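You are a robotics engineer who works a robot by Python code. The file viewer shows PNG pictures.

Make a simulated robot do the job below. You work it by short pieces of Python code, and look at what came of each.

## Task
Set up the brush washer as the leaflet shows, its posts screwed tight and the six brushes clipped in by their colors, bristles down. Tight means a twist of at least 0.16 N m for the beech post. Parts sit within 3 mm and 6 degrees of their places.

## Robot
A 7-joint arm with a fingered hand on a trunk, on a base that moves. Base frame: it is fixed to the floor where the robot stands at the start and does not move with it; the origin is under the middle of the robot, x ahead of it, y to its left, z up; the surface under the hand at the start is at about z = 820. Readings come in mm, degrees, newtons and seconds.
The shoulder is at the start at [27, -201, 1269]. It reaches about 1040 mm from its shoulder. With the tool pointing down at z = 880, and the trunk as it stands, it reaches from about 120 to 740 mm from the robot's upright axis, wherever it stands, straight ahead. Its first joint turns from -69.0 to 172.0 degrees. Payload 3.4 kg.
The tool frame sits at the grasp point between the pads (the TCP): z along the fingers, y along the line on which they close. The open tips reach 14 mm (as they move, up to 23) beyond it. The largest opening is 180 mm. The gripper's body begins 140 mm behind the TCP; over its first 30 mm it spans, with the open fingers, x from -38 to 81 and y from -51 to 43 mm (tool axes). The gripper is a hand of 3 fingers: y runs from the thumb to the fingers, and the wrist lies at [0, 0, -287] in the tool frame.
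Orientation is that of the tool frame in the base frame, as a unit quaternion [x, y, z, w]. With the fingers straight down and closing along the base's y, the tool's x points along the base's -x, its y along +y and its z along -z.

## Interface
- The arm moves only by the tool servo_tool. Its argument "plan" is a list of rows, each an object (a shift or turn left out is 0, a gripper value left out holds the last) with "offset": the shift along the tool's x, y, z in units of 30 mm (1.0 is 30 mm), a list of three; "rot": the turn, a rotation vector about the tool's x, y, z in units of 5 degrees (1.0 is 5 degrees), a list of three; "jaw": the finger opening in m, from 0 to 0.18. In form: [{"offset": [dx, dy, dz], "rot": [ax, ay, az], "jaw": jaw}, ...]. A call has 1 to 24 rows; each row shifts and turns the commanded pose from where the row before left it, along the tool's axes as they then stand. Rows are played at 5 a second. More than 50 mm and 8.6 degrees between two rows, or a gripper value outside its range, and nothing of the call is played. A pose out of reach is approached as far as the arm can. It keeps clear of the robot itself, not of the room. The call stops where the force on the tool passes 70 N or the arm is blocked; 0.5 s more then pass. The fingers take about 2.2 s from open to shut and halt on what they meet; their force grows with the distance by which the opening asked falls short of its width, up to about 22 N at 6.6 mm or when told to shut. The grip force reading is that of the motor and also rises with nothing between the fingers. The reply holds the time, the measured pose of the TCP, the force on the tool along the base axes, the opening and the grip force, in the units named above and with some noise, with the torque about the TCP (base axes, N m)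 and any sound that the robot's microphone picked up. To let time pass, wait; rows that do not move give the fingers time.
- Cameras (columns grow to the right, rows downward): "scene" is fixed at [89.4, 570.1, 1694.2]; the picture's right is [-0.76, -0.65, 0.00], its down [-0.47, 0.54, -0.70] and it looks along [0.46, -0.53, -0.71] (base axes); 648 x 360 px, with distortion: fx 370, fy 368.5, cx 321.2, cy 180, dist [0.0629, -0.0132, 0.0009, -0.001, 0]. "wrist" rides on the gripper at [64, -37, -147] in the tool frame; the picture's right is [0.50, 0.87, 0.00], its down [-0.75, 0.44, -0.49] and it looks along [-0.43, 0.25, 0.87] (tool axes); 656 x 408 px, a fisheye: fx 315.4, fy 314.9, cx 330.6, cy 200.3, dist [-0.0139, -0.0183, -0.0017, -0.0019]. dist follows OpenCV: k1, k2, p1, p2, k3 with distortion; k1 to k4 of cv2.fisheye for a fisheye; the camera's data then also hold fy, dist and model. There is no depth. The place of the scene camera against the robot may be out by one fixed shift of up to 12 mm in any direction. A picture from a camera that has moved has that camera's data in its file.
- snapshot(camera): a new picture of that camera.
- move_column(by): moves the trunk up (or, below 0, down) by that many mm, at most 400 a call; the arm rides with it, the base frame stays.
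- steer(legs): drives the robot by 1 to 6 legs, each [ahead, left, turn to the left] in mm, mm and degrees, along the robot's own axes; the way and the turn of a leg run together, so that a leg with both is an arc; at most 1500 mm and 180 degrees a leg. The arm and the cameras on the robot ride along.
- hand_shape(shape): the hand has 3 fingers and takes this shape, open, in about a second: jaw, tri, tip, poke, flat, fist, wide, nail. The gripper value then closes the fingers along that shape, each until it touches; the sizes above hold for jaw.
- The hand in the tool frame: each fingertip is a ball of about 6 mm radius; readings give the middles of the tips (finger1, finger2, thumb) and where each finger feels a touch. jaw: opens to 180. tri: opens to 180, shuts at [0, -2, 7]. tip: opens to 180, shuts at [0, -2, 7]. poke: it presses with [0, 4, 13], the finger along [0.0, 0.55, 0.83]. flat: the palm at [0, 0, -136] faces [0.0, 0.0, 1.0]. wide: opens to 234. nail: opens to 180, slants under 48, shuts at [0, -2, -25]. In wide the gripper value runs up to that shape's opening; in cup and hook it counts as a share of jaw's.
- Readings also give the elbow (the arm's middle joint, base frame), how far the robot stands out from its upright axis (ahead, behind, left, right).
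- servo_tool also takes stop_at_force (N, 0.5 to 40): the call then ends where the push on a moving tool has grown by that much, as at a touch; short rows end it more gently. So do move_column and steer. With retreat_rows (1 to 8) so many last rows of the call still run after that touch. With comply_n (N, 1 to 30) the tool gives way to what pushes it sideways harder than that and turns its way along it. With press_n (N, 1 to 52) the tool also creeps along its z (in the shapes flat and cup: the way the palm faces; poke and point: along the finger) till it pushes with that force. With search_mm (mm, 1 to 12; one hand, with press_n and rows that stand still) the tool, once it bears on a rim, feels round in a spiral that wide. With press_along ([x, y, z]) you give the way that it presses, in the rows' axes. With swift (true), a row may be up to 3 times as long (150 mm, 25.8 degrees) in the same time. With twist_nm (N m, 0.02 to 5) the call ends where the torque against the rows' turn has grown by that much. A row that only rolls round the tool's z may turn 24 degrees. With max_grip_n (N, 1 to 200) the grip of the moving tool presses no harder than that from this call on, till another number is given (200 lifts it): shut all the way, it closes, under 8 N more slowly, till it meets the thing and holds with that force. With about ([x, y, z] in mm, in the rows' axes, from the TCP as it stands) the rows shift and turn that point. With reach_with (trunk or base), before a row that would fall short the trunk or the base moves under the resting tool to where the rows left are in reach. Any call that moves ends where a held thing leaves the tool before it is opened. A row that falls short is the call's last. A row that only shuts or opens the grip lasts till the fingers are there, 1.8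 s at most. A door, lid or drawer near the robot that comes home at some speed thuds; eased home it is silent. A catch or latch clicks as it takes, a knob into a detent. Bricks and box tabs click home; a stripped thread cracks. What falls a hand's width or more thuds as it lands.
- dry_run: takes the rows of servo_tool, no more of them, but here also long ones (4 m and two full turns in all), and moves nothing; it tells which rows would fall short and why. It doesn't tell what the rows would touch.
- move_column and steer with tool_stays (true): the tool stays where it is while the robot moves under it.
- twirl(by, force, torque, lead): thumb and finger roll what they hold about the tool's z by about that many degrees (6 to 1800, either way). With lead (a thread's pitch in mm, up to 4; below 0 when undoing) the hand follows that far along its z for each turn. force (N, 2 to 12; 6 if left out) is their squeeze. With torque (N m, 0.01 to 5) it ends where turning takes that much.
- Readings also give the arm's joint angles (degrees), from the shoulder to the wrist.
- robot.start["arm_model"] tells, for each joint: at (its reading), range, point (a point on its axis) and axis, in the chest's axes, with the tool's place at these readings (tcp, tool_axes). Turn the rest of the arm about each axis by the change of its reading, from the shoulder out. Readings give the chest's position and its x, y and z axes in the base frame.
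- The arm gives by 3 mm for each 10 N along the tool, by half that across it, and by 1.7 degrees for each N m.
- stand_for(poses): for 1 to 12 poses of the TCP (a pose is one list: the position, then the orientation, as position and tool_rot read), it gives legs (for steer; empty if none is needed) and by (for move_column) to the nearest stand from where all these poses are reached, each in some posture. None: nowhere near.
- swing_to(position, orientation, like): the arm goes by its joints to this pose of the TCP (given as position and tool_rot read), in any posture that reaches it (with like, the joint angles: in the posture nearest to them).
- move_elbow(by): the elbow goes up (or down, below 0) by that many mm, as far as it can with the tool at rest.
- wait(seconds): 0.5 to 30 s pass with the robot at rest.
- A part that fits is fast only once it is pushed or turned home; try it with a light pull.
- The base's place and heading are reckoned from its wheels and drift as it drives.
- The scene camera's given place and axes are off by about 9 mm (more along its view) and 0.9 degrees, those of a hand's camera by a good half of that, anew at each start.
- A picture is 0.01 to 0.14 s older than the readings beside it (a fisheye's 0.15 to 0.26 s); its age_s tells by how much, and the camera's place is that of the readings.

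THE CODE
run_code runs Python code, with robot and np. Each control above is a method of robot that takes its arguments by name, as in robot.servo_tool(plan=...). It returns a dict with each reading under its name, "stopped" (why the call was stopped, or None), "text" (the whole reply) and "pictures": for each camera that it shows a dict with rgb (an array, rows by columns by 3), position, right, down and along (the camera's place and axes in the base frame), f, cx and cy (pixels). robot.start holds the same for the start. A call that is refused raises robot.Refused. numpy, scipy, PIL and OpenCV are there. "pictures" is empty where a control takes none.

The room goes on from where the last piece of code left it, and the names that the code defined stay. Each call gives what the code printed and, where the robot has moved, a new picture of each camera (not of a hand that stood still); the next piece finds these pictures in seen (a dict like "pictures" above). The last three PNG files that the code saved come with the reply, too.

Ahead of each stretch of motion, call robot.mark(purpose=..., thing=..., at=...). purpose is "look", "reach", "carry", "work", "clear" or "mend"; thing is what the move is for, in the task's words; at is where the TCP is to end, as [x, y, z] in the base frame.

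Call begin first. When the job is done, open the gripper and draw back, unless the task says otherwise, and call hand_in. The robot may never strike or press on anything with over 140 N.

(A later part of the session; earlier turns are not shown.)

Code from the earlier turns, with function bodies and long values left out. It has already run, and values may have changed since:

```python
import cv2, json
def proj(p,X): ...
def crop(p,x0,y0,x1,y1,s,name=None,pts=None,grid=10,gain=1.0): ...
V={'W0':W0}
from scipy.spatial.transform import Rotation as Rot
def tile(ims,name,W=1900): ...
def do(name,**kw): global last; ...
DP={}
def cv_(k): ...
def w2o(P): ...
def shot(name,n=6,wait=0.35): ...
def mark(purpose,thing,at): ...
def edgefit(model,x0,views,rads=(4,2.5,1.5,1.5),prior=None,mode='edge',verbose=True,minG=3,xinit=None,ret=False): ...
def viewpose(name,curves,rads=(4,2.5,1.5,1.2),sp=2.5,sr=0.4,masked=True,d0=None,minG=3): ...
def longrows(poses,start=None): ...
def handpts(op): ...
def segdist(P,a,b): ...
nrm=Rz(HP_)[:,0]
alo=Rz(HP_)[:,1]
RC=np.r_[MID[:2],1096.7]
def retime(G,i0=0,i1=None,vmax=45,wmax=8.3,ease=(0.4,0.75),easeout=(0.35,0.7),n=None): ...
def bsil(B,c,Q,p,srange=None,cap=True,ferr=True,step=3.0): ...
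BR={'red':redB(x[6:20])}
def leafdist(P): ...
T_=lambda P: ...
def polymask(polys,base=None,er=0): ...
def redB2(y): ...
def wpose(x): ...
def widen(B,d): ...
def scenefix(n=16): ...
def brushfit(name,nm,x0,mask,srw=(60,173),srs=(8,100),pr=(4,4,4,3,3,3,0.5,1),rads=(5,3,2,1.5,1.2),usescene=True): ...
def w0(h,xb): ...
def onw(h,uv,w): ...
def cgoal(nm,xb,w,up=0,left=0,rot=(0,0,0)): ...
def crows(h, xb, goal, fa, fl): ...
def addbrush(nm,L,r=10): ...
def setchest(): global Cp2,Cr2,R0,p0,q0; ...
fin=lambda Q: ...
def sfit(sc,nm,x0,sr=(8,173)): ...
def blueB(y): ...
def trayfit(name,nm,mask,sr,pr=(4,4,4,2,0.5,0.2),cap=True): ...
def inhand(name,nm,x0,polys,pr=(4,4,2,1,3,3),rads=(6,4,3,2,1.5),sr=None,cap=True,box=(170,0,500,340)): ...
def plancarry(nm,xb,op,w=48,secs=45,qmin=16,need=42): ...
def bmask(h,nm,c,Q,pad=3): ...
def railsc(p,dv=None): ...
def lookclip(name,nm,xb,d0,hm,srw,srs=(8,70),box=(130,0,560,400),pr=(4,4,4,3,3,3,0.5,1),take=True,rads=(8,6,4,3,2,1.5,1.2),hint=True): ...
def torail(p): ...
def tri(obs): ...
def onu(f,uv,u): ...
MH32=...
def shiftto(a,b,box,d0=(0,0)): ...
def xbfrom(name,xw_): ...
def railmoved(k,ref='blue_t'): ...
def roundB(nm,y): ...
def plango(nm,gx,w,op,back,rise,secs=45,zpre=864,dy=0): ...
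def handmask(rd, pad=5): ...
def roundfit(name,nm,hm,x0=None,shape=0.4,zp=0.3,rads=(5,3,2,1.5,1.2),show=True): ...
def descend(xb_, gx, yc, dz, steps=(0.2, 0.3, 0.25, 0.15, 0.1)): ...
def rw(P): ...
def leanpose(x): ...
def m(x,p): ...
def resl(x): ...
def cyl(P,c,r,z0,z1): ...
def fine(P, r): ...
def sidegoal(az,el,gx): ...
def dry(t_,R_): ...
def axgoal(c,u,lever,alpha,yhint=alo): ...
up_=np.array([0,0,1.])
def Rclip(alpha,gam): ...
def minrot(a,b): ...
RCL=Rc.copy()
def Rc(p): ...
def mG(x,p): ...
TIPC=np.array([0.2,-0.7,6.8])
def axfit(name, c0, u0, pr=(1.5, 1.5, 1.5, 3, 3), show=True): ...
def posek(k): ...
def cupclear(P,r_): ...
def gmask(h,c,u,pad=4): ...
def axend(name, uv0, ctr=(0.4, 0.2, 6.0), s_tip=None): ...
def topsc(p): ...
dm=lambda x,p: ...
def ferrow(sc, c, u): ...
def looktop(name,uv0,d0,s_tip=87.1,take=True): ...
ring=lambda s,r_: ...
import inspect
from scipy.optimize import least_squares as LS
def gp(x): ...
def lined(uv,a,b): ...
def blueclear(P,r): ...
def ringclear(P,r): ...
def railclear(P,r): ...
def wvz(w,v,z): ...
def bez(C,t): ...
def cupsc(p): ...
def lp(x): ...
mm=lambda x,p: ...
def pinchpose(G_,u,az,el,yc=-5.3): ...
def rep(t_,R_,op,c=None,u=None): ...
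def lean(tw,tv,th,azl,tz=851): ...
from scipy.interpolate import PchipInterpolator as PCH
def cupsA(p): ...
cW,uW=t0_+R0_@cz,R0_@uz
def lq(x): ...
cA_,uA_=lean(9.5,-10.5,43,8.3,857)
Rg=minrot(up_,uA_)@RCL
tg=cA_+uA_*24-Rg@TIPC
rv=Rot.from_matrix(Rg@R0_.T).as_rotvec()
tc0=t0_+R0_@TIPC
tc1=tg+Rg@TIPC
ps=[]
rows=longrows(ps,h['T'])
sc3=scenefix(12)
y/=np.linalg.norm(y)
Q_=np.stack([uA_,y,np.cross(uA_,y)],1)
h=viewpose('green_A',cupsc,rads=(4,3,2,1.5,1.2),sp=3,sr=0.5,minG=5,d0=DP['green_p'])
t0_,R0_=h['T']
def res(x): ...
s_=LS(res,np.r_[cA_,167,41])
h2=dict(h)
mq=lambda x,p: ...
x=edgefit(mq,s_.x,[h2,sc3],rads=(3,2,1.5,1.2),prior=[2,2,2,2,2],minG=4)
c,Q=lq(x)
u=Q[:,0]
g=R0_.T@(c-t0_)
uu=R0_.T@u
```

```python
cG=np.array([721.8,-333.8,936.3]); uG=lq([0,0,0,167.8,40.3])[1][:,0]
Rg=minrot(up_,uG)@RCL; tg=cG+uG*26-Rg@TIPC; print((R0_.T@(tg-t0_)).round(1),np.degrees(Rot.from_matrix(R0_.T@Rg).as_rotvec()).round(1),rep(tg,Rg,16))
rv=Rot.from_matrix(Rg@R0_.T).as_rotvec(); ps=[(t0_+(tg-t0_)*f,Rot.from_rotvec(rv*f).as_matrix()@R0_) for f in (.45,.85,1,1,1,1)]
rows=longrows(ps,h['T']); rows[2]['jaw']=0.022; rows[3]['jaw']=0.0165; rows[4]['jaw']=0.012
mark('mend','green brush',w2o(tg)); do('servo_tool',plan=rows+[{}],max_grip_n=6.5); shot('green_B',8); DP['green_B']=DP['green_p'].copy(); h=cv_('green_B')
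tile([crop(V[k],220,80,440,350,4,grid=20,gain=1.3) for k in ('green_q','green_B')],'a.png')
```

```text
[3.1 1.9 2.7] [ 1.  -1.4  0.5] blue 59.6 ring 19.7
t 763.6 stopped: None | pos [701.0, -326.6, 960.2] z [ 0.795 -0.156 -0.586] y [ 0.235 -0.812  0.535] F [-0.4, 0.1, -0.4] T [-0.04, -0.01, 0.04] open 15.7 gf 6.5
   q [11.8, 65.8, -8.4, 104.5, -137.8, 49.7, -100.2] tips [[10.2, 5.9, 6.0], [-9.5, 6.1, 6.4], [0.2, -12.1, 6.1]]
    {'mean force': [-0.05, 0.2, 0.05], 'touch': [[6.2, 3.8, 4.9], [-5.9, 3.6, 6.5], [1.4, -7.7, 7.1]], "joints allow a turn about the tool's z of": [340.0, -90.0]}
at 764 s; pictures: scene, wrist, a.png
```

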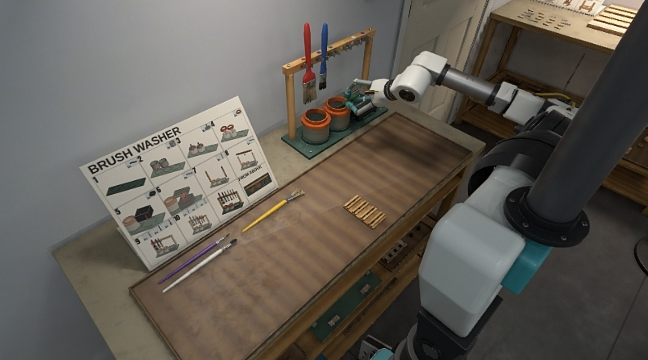

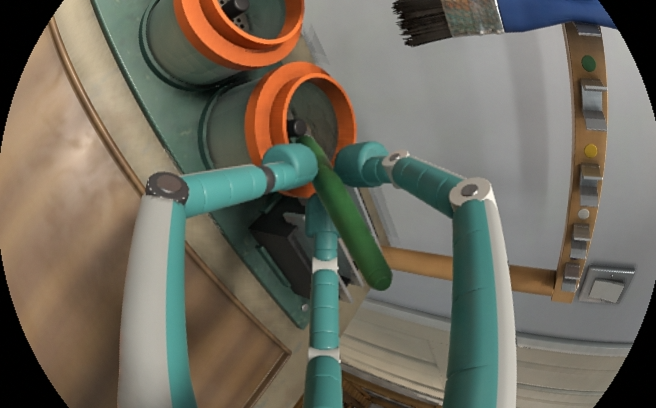

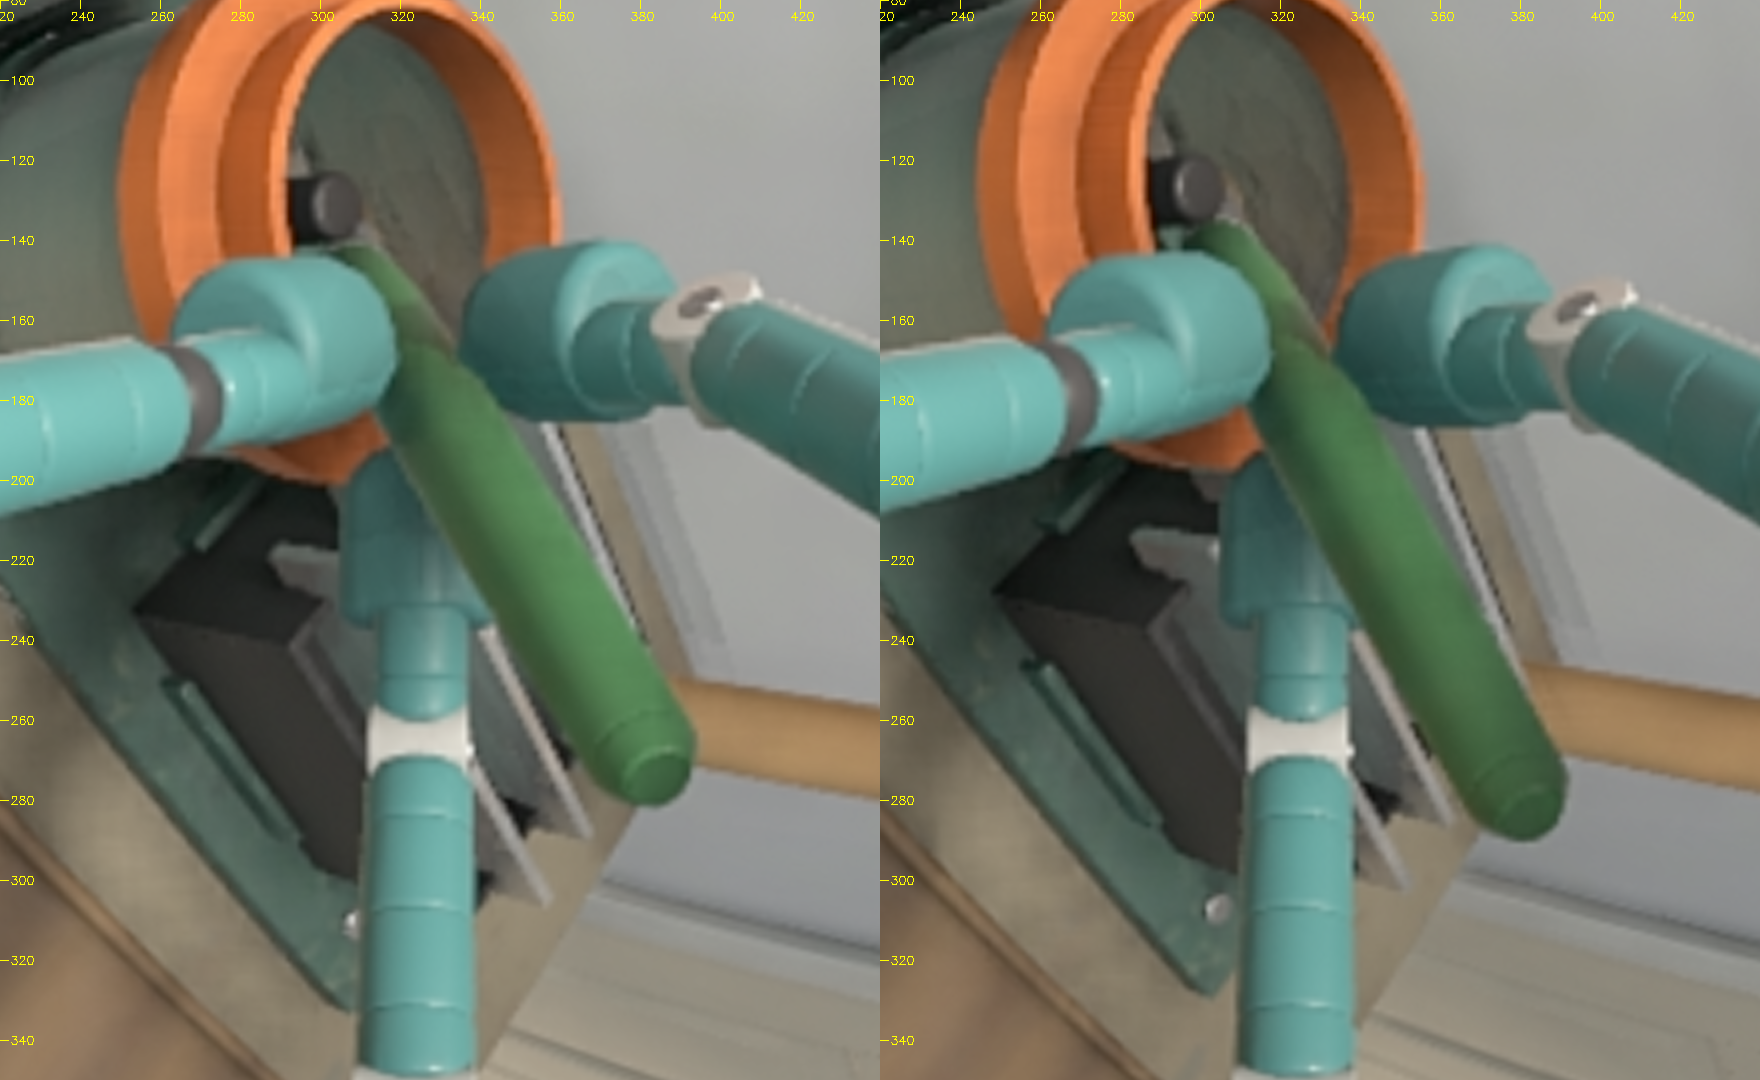

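```python
t0_,R0_=h['T']; cA,uA,EA=axend('green_B',(381.0,282.8),ctr=(0.4,-0.2,6.0),s_tip=86.0); print(cA.round(1),uA.round(3))
cW,uW=t0_+R0_@cA,R0_@uA; print('tip',rw(cW-uW*110),rep(t0_,R0_,16,cW,uW))
R=R0_; Rend=minrot(RCL@uA,up_)@RCL; rvA=Rot.from_matrix(Rend@R.T).as_rotvec(); print(np.degrees(rvA).round(1),Rend[:,2].round(2))
tip0=rw(cW-uW*110)
K=np.array([[*tip0,0],[tip0[0]+8,-9.5,tip0[2]+10,0.10],[31,-10,880,0.27],[43,-9,905,0.45],[52,-4,935,0.66],[56,3,965,0.86],[52,7,984,0.98],[48,7.8,987.5,1]])
sk=np.r_[0,np.cumsum(np.linalg.norm(np.diff(K*[1,1,1,110],axis=0),axis=1))]; KK=PCH(sk,K)(np.linspace(0,sk[-1],200))
PP=[posek(np.r_[wvz(*k[:3]),k[3]]) for k in KK]; G=(np.array([p[0] for p in PP]),np.array([p[1] for p in PP]))
ps=retime(G,vmax=17,wmax=4.5,ease=(0.2,0.45,0.75),easeout=(0.25,0.55,0.85)); print(len(ps)); H=handpts(16)
for t_,R_ in ps:
    c_,u_=t_+R_@cA,R_@uA; P=t_+H[:,:3]@R_.T; B=c_+np.outer(np.arange(-110,111,4.),u_); print(rw(t_),rep(t_,R_,16,c_,u_),'rail %.0f %.0f'%(railclear(P,H[:,3]).min(),railclear(B,7.6).min()))
rows=longrows(ps,h['T']); print(robot.dry_run(plan=rows)['text'][:30])
```

```text
[-3.4 -3.9 29.6] [ 0.155  0.153 -0.976]
tip [  5.1  -6.9 856.4] blue 58.3 ring 16.3 | brush: blue 77.4 knob/wall/collar [-1.6 -1.1  3.7] slant 77
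[ 7.9 41.4 -0.6] [ 0.21 -0.06 -0.98]
15
[ 99.7   0.1 962.3] blue 58.0 ring 18.9 | brush: blue 76.4 knob/wall/collar [-0.6 -0.1  4.9] slant 77 rail 79 124
[ 99.8  -1.4 969. ] blue 57.9 ring 24.8 | brush: blue 74.6 knob/wall/collar [1.7 2.2 7.1] slant 77 rail 74 119
[100.4  -2.7 979.9] blue 58.5 ring 35.3 | brush: blue 72.0 knob/wall/collar [3.7 7.4 9.3] slant 77 rail 66 110
[103.2  -3.7 993. ] blue 60.8 ring 49.1 | brush: blue 71.0 knob/wall/collar [ 4.1 15.9  8.8] slant 77 rail 60 101
[ 103.1   -4.3 1007.5] blue 60.9 ring 63.5 | brush: blue 68.6 knob/wall/collar [ 5.1 20.1  9.5] slant 77 rail 53 91
[ 101.2   -4.4 1023.1] blue 59.1 ring 78.5 | brush: blue 65.3 knob/wall/collar [ 8.6 22.2 11.1] slant 77 rail 45 80
[  98.    -4.3 1038.4] blue 56.0 ring 93.4 | brush: blue 62.1 knob/wall/collar [13.7 91.3 12.8] slant 77 rail 37 69
[  94.    -3.1 1053.4] blue 52.0 ring 108.2 | brush: blue 58.7 knob/wall/collar [23.5 91.3 17.1] slant 77 rail 30 59
[  88.9   -1.4 1068. ] blue 43.9 ring 122.7 | brush: blue 55.2 knob/wall/collar [34.8 91.3 22.6] slant 77 rail 20 50
[  82.9    0.5 1082.3] blue 36.2 ring 137.2 | brush: blue 51.7 knob/wall/collar [46.8 91.3 30.8] slant 77 rail 13 40
[  76.3    2.8 1096.3] blue 29.3 ring 151.6 | brush: blue 48.4 knob/wall/collar [59.1 91.3 41. ] slant 77 rail 7 32
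[  68.2    4.9 1109.6] blue 26.0 ring 165.6 | brush: blue 45.3 knob/wall/collar [71.3 91.3 52.3] slant 77 rail 1 23
[  59.6    6.4 1119.9] blue 26.2 ring 176.5 | brush: blue 41.5 knob/wall/collar [81.  91.3 62.4] slant 77 rail 3 16
[  53.1    7.3 1125.7] blue 27.7 ring 182.8 | brush: blue 38.2 knob/wall/collar [86.7 91.3 68.9] slant 77 rail 8 10
[  49.5    7.6 1127.5] blue 27.5 ring 184.9 | brush: blue 36.6 knob/wall/collar [88.5 91.3 71.6] slant 77 rail 10 6
every row is in reach
fingerti
at 764 s; pictures: scene, wrist
```

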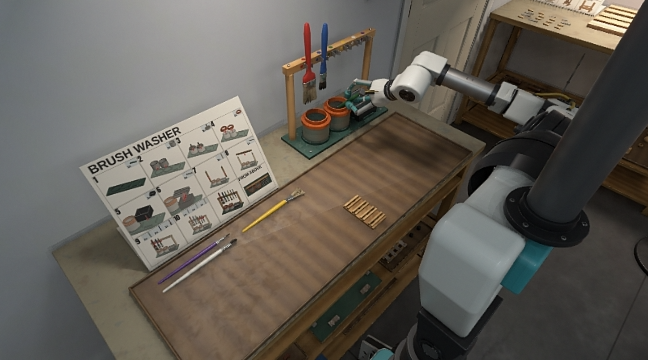

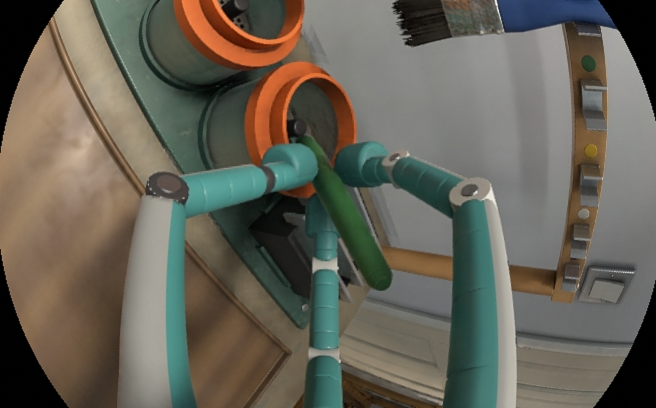

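```python
K=np.array([[*tip0,0],[tip0[0]+8,-9.5,tip0[2]+10,0.10],[31,-10,880,0.27],[45,-9,905,0.45],[60,-4,938,0.66],[73,3,972,0.87],[66,6.5,989,0.98],[48,7.8,987.5,1]])
sk=np.r_[0,np.cumsum(np.linalg.norm(np.diff(K*[1,1,1,110],axis=0),axis=1))]; KK=PCH(sk,K)(np.linspace(0,sk[-1],200))
PP=[posek(np.r_[wvz(*k[:3]),k[3]]) for k in KK]; G=(np.array([p[0] for p in PP]),np.array([p[1] for p in PP]))
ps=retime(G,vmax=17,wmax=4.5,ease=(0.2,0.45,0.75),easeout=(0.25,0.55,0.85)); print(len(ps)); H=handpts(16); mn=[]
for t_,R_ in ps:
    c_,u_=t_+R_@cA,R_@uA; P=t_+H[:,:3]@R_.T; B=c_+np.outer(np.arange(-110,111,4.),u_); mn.append(railclear(P,H[:,3]).min()); print(rw(t_),rep(t_,R_,16,c_,u_),'rail %.0f %.0f'%(mn[-1],railclear(B,7.6).min()))
rows=longrows(ps,h['T']); tx=robot.dry_run(plan=rows)['text']
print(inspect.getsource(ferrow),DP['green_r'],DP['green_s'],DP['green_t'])
if tx.startswith('every') and min(mn)>8:
    mark('carry','green brush',w2o(ps[-1][0])); do('servo_tool',plan=rows); shot('green_C',10,wait=0.4)
    tile([crop(V[k],220,40,440,330,4,grid=20,gain=1.3) for k in ('green_r','green_C')],'a.png')
```

```text
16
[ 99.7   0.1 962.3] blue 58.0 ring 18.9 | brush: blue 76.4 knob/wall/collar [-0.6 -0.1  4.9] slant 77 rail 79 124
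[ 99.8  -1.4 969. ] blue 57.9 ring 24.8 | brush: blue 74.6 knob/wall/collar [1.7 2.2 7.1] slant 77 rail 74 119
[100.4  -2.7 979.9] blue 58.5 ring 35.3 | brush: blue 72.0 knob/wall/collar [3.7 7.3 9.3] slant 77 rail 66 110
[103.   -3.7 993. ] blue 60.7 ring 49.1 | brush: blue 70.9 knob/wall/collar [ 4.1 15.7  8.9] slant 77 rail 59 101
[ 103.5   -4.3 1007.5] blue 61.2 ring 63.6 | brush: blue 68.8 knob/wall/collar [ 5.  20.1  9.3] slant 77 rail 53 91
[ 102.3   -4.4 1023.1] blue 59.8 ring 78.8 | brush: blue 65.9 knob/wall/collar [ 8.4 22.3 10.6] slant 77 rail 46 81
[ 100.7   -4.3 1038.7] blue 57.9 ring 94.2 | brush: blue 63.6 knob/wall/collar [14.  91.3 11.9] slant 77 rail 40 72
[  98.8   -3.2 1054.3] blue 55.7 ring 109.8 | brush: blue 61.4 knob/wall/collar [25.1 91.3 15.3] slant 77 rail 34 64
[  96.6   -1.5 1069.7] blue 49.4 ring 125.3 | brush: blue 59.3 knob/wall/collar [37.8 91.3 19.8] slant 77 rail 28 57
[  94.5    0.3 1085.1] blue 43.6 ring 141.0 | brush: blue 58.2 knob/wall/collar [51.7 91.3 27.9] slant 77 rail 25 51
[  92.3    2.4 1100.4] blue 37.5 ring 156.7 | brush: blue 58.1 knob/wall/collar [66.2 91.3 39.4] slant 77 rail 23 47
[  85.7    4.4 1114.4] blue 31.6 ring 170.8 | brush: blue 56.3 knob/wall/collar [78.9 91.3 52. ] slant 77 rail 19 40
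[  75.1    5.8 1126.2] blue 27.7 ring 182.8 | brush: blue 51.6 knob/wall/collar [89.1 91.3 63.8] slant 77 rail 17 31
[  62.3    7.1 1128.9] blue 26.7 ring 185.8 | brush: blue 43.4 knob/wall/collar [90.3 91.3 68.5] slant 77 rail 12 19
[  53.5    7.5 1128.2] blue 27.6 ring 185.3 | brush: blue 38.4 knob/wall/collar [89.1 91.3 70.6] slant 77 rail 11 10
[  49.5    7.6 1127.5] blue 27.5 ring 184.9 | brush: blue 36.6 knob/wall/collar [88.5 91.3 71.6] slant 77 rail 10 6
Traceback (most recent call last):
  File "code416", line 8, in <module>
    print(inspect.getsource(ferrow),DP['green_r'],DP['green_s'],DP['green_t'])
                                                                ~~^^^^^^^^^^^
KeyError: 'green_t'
at 764 s; pictures: scene, wrist
```

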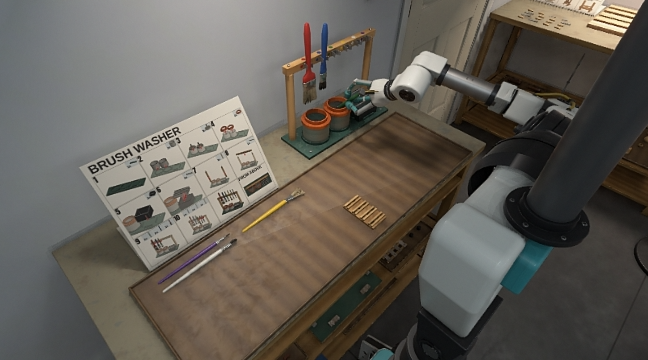

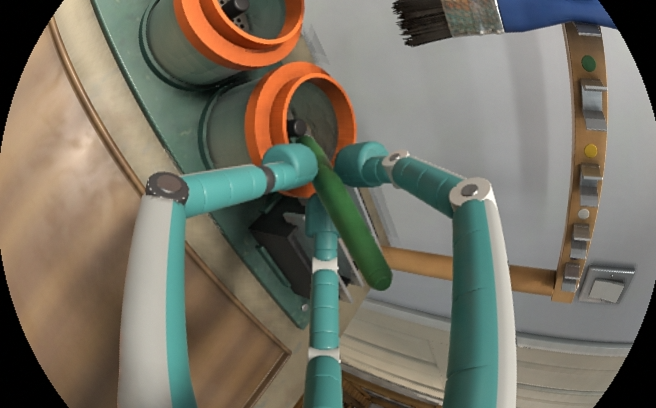

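```python
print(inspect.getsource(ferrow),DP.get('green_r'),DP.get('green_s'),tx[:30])
if tx.startswith('every') and min(mn)>8:
    mark('carry','green brush',w2o(ps[-1][0])); do('servo_tool',plan=rows); shot('green_C',10,wait=0.4)
    tile([crop(V[k],220,40,440,330,4,grid=20,gain=1.3) for k in ('green_r','green_C')],'a.png')
```

```text
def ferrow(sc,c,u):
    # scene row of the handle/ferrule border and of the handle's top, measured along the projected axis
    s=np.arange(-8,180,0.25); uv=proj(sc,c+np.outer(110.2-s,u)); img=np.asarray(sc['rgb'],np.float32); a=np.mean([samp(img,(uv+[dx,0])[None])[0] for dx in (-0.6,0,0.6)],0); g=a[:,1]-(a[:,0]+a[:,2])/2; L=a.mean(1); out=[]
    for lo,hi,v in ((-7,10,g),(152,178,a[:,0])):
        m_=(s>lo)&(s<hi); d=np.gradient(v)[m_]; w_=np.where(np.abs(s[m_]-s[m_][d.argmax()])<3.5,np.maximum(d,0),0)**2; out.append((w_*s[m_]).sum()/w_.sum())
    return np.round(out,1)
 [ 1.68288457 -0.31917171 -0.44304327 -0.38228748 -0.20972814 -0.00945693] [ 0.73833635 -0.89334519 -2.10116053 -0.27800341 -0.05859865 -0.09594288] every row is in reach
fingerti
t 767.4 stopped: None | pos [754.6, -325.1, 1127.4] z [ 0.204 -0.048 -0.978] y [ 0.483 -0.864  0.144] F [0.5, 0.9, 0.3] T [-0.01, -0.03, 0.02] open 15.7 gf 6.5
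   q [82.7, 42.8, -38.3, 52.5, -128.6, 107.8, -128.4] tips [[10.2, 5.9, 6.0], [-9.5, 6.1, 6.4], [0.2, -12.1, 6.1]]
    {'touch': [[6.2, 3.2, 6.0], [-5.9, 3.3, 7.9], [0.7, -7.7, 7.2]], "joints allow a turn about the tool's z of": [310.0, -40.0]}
at 767 s; pictures: scene, wrist, a.png
```

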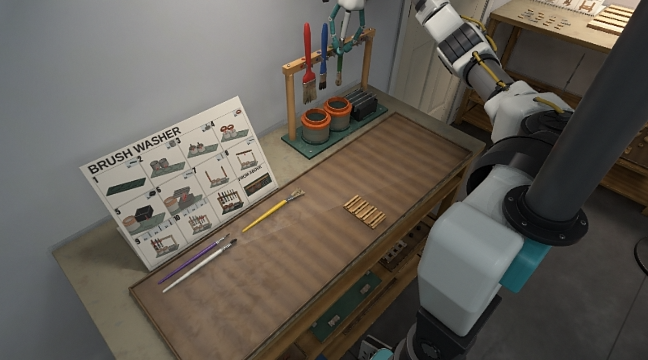

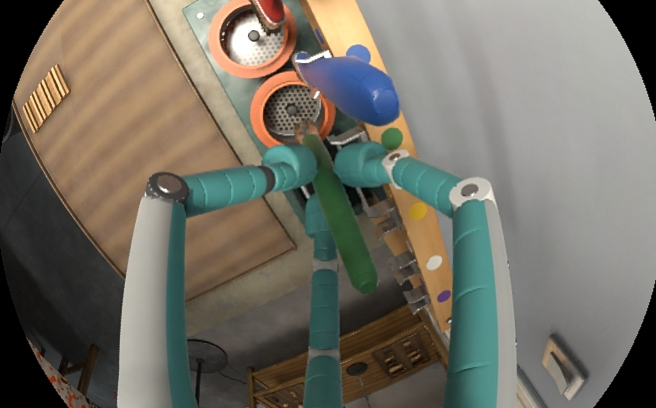

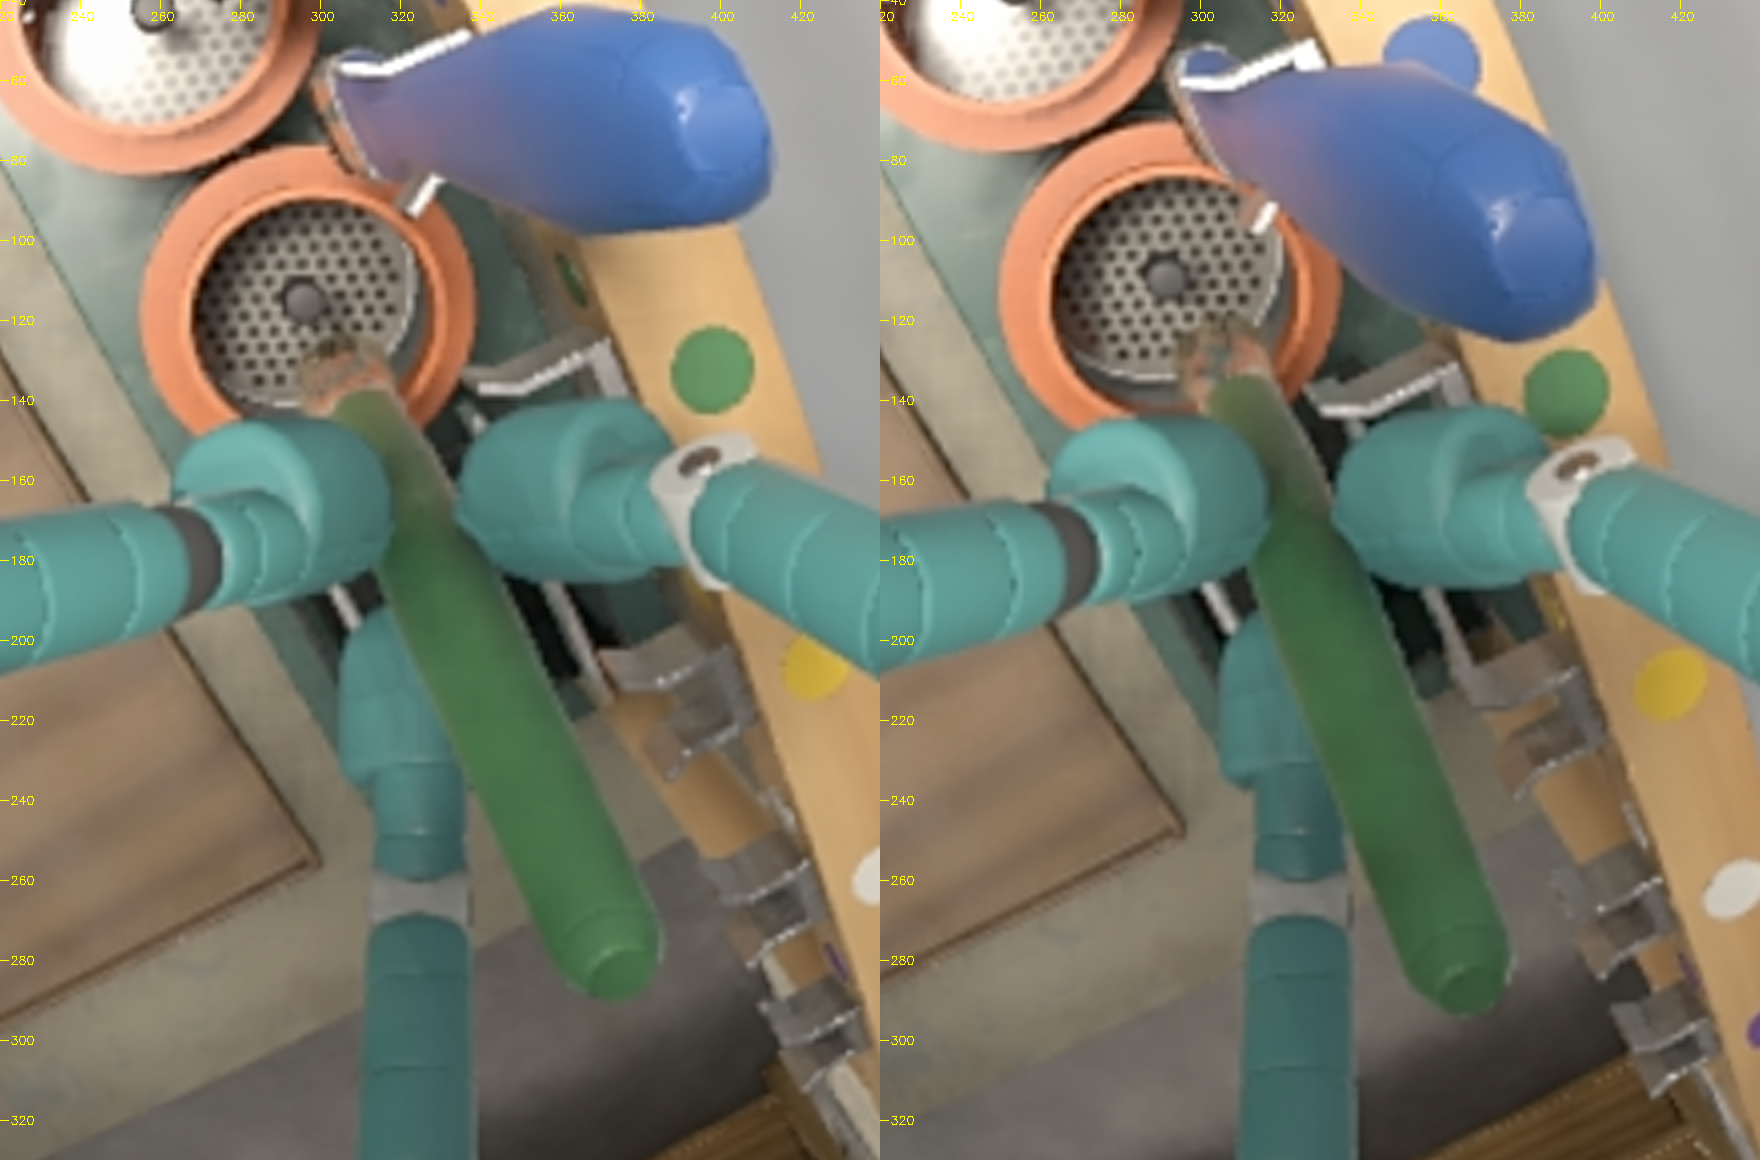

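```python
_=looktop('green_r',(374.8,283.8),DP['green_r'],take=False)
_=looktop('green_s',(380.0,283.0),DP['green_s'],take=False) if False else None
h,cA,uA=looktop('green_C',(367.3,287.3),DP['green_r'].copy(),s_tip=85.5,take=False)
```

```text
green_r pose corr [ 1.74 -0.52 -0.71 -0.32 -0.19  0.  ]
w,v,up [51.   0.2  5.2] lean toward me/left [ 2.3 -0.9] scene s of top/ferrule [ -1.2 167.1] in hand [-3.1 -2.5 28.7] [ 0.152  0.118 -0.981]
scene shift [ 0.42 -1.49]
green_C pose corr [ 1.25 -3.47 -1.46 -0.07 -0.01  0.05]
w,v,up [43.7 -0.7 -0.5] lean toward me/left [2.7 0.4] scene s of top/ferrule [ -0.4 165.8] in hand [-2.5 -2.6 30.4] [ 0.116  0.115 -0.987]
at 767 s; pictures: a.png
```

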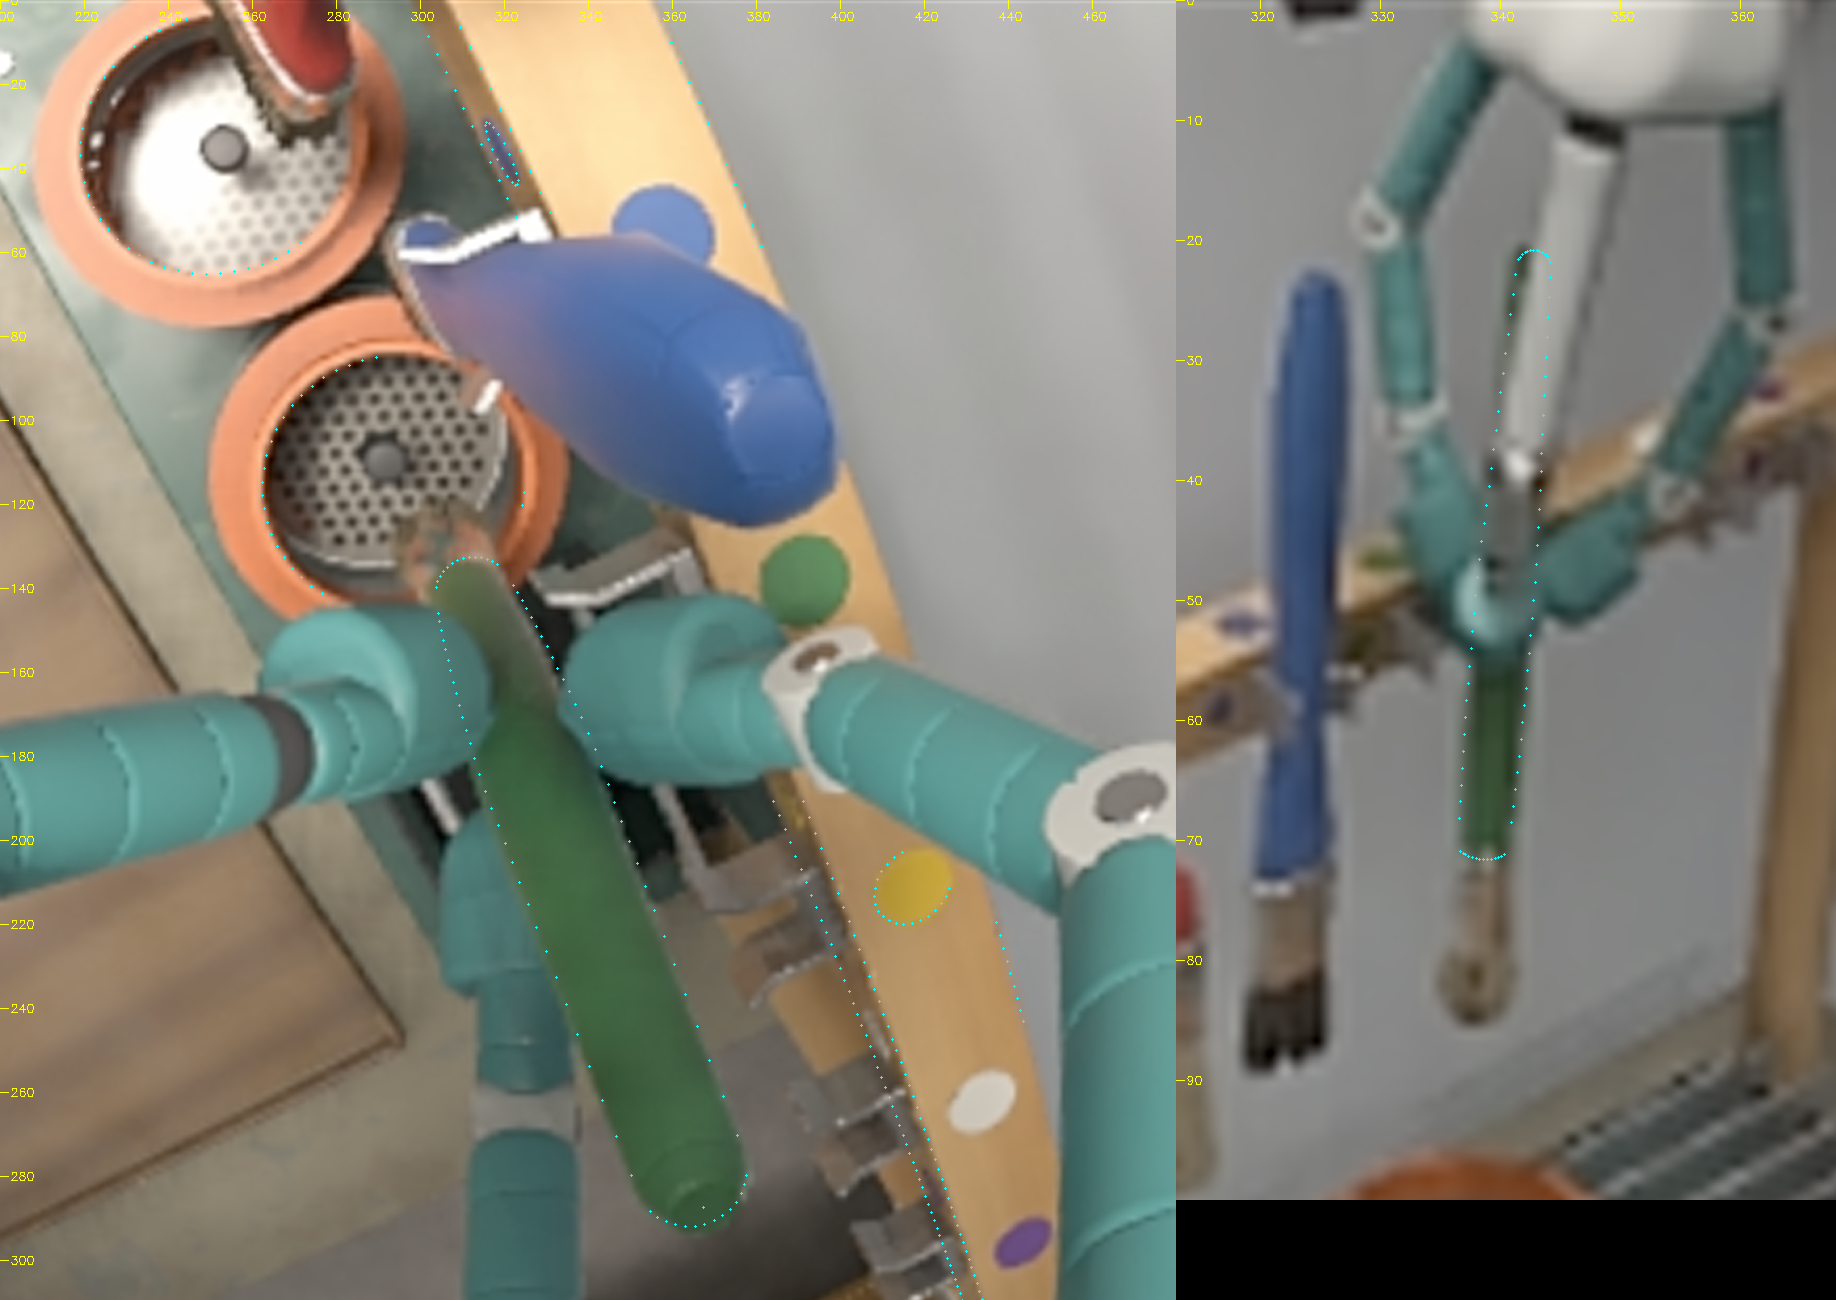

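```python
def axrows(h,c_,u_,w,v,up,fa,fl,lean_me=0):
    t,R=h['T']; c0=t+R@c_; ug=up_-nrm*np.tan(np.radians(lean_me)); ug/=np.linalg.norm(ug); rv=Rot.from_matrix(minrot(R@u_,ug)).as_rotvec(); c1=wvz(w,v,RC[2]+up); d=c1-c0; da=nrm*(d@nrm); ps=[]
    for a,b in zip(np.cumsum(fa),np.cumsum(fl)):
        Rk=Rot.from_rotvec(rv*b).as_matrix()@R; ps.append((c0+da*a+(d-da)*b-Rk@c_,Rk))
    H=handpts(16); print('advance %.1f left %.1f up %.1f turn %.1f'%(d@nrm,d@alo,d[2],np.degrees(np.linalg.norm(rv))),'rail clear',[railclear(t_+H[:,:3]@R_.T,H[:,3]).min().round(1) for t_,R_ in ps])
    return longrows(ps,(t,R)),ps[-1][0]
rows,tg=axrows(h,cA,uA,27.5,7.9,0.6,(.08,.17,.25,.22,.16,.08,.04),(.35,.4,.25,0,0,0,0))
mark('carry','green brush',w2o(tg)); do('servo_tool',plan=rows+[{},{}]); shot('green_D',10,wait=0.4)
tile([crop(V[k],260,110,420,310,3.9,grid=10,gain=1.5) for k in ('green_s','green_t','green_D')],'a.png')
```

```text
advance 16.2 left 0.2 up 1.1 turn 2.7 rail clear [np.float64(7.2), np.float64(5.7), np.float64(4.4), np.float64(4.1), np.float64(4.1), np.float64(4.1), np.float64(4.1)]
t 770.1 stopped: None | pos [770.8, -326.4, 1129.3] z [ 0.159 -0.04  -0.986] y [ 0.489 -0.865  0.114] F [0.4, 0.1, -0.2] T [-0.01, 0.0, -0.01] open 15.8 gf 6.9
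   q [87.5, 38.2, -40.2, 41.3, -131.5, 107.0, -132.9] tips [[10.2, 5.9, 6.0], [-9.5, 6.1, 6.4], [0.2, -12.1, 6.1]]
    {'mean force': [0.02, 0.27, -0.52], 'touch': [[5.3, 3.0, 6.0], [-5.9, 3.4, 7.4], [1.1, -8.3, 6.9]], "joints allow a turn about the tool's z of": [310.0, -40.0]}
at 770 s; pictures: scene, wrist, a.png
```

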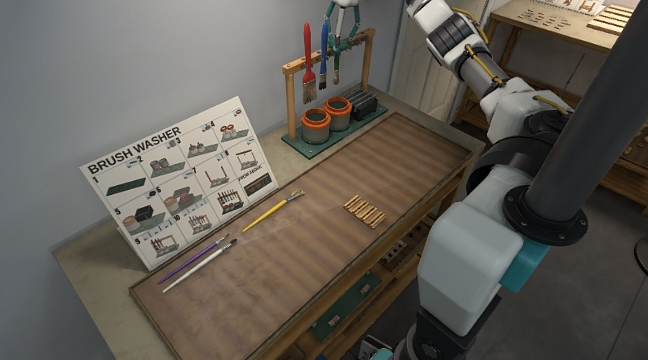

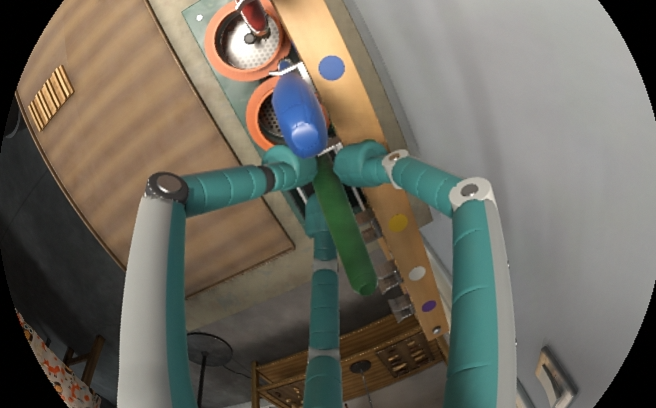

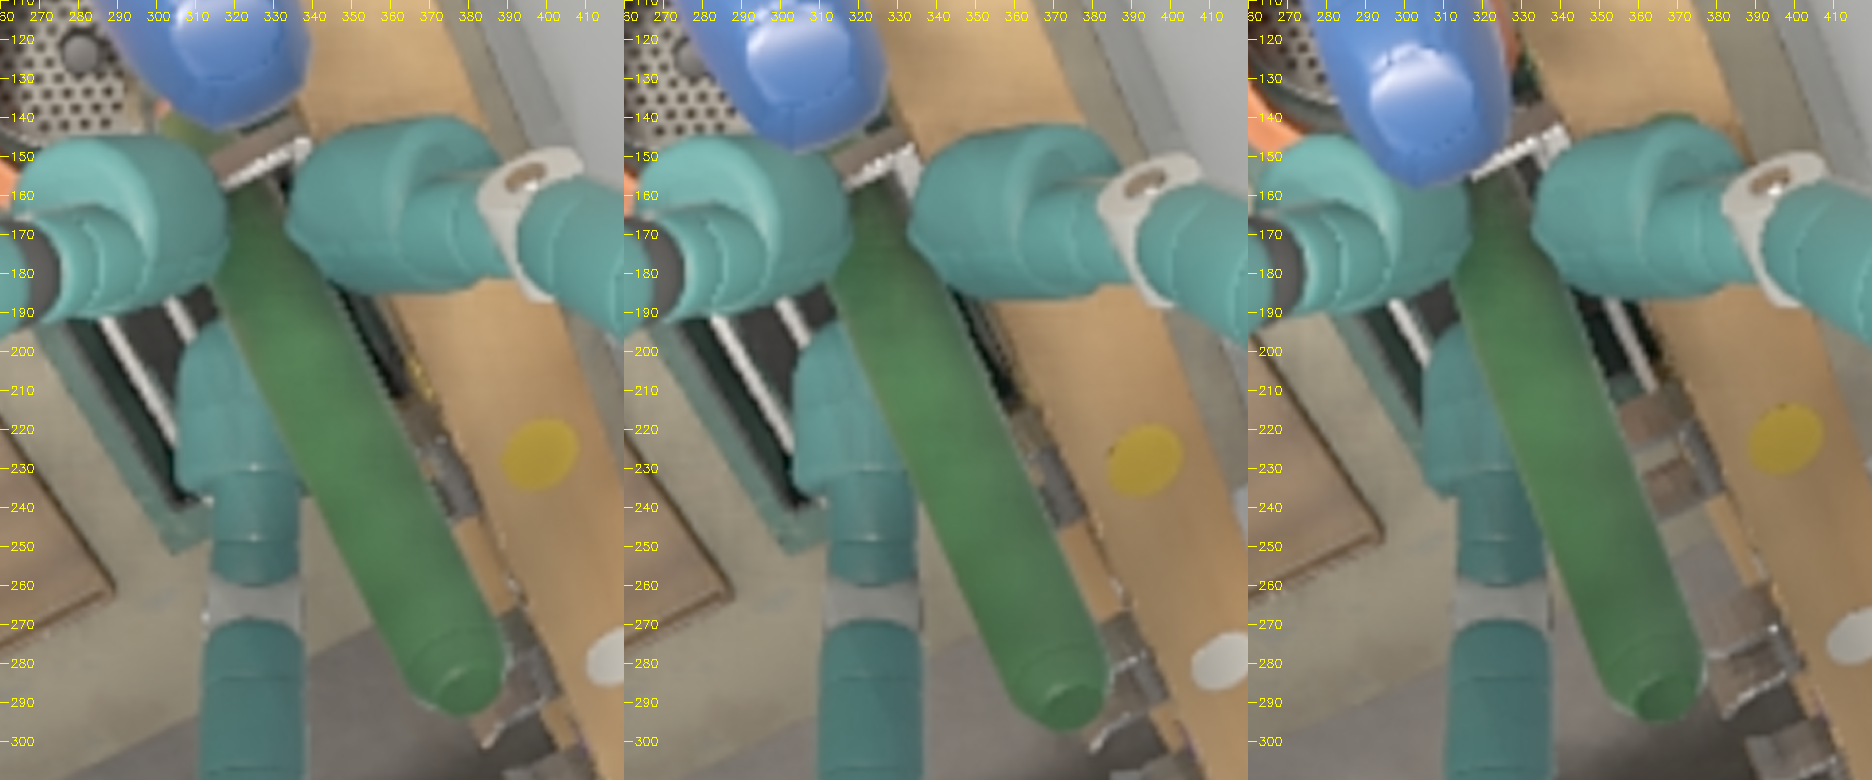

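```python
for k,uv in (('green_s',(380.3,287.8)),('green_t',(374.5,291.8)),('green_u',(374.5,291.8))):
    if 'sc' not in V[k]: V[k]['sc']=dict(V['green_s'].get('sc') or V['green_r']['sc'])
    _=looktop(k,uv,DP['green_s'].copy(),take=False)
h,cA,uA=looktop('green_D',(366.2,289.3),DP['green_C'].copy(),s_tip=85.5,take=False)
```

```text
green_s pose corr [ 0.72 -0.7  -1.91 -0.33 -0.07 -0.1 ]
w,v,up [27.5  1.2 -1.2] lean toward me/left [ 1.1 -2.4] scene s of top/ferrule [ -1.4 167.3] in hand [-2.9 -3.2 28.6] [ 0.142  0.149 -0.979]
green_t pose corr [ 1.08 -0.6  -2.32 -0.3  -0.08  0.09]
w,v,up [23.4  1.1 -0.3] lean toward me/left [ 2.6 -2.8] scene s of top/ferrule [ -1.1 166.9] in hand [-2.3 -3.  28.7] [ 0.119  0.139 -0.983]
green_u pose corr [ 1.12 -0.19 -2.21 -0.37 -0.08  0.05]
w,v,up [23.6  1.3  0.2] lean toward me/left [ 2.6 -2.7] scene s of top/ferrule [ -0.4 167.4] in hand [-2.3 -3.  28.7] [ 0.119  0.139 -0.983]
scene shift [ 0.43 -1.61]
green_D pose corr [ 1.41 -1.78 -1.63 -0.37 -0.07  0.11]
w,v,up [28.2  0.   0.3] lean toward me/left [ 0.5 -0.2] scene s of top/ferrule [ -2.1 166.2] in hand [-2.2 -2.7 30.4] [ 0.106  0.117 -0.987]
at 770 s; pictures: a.png
```

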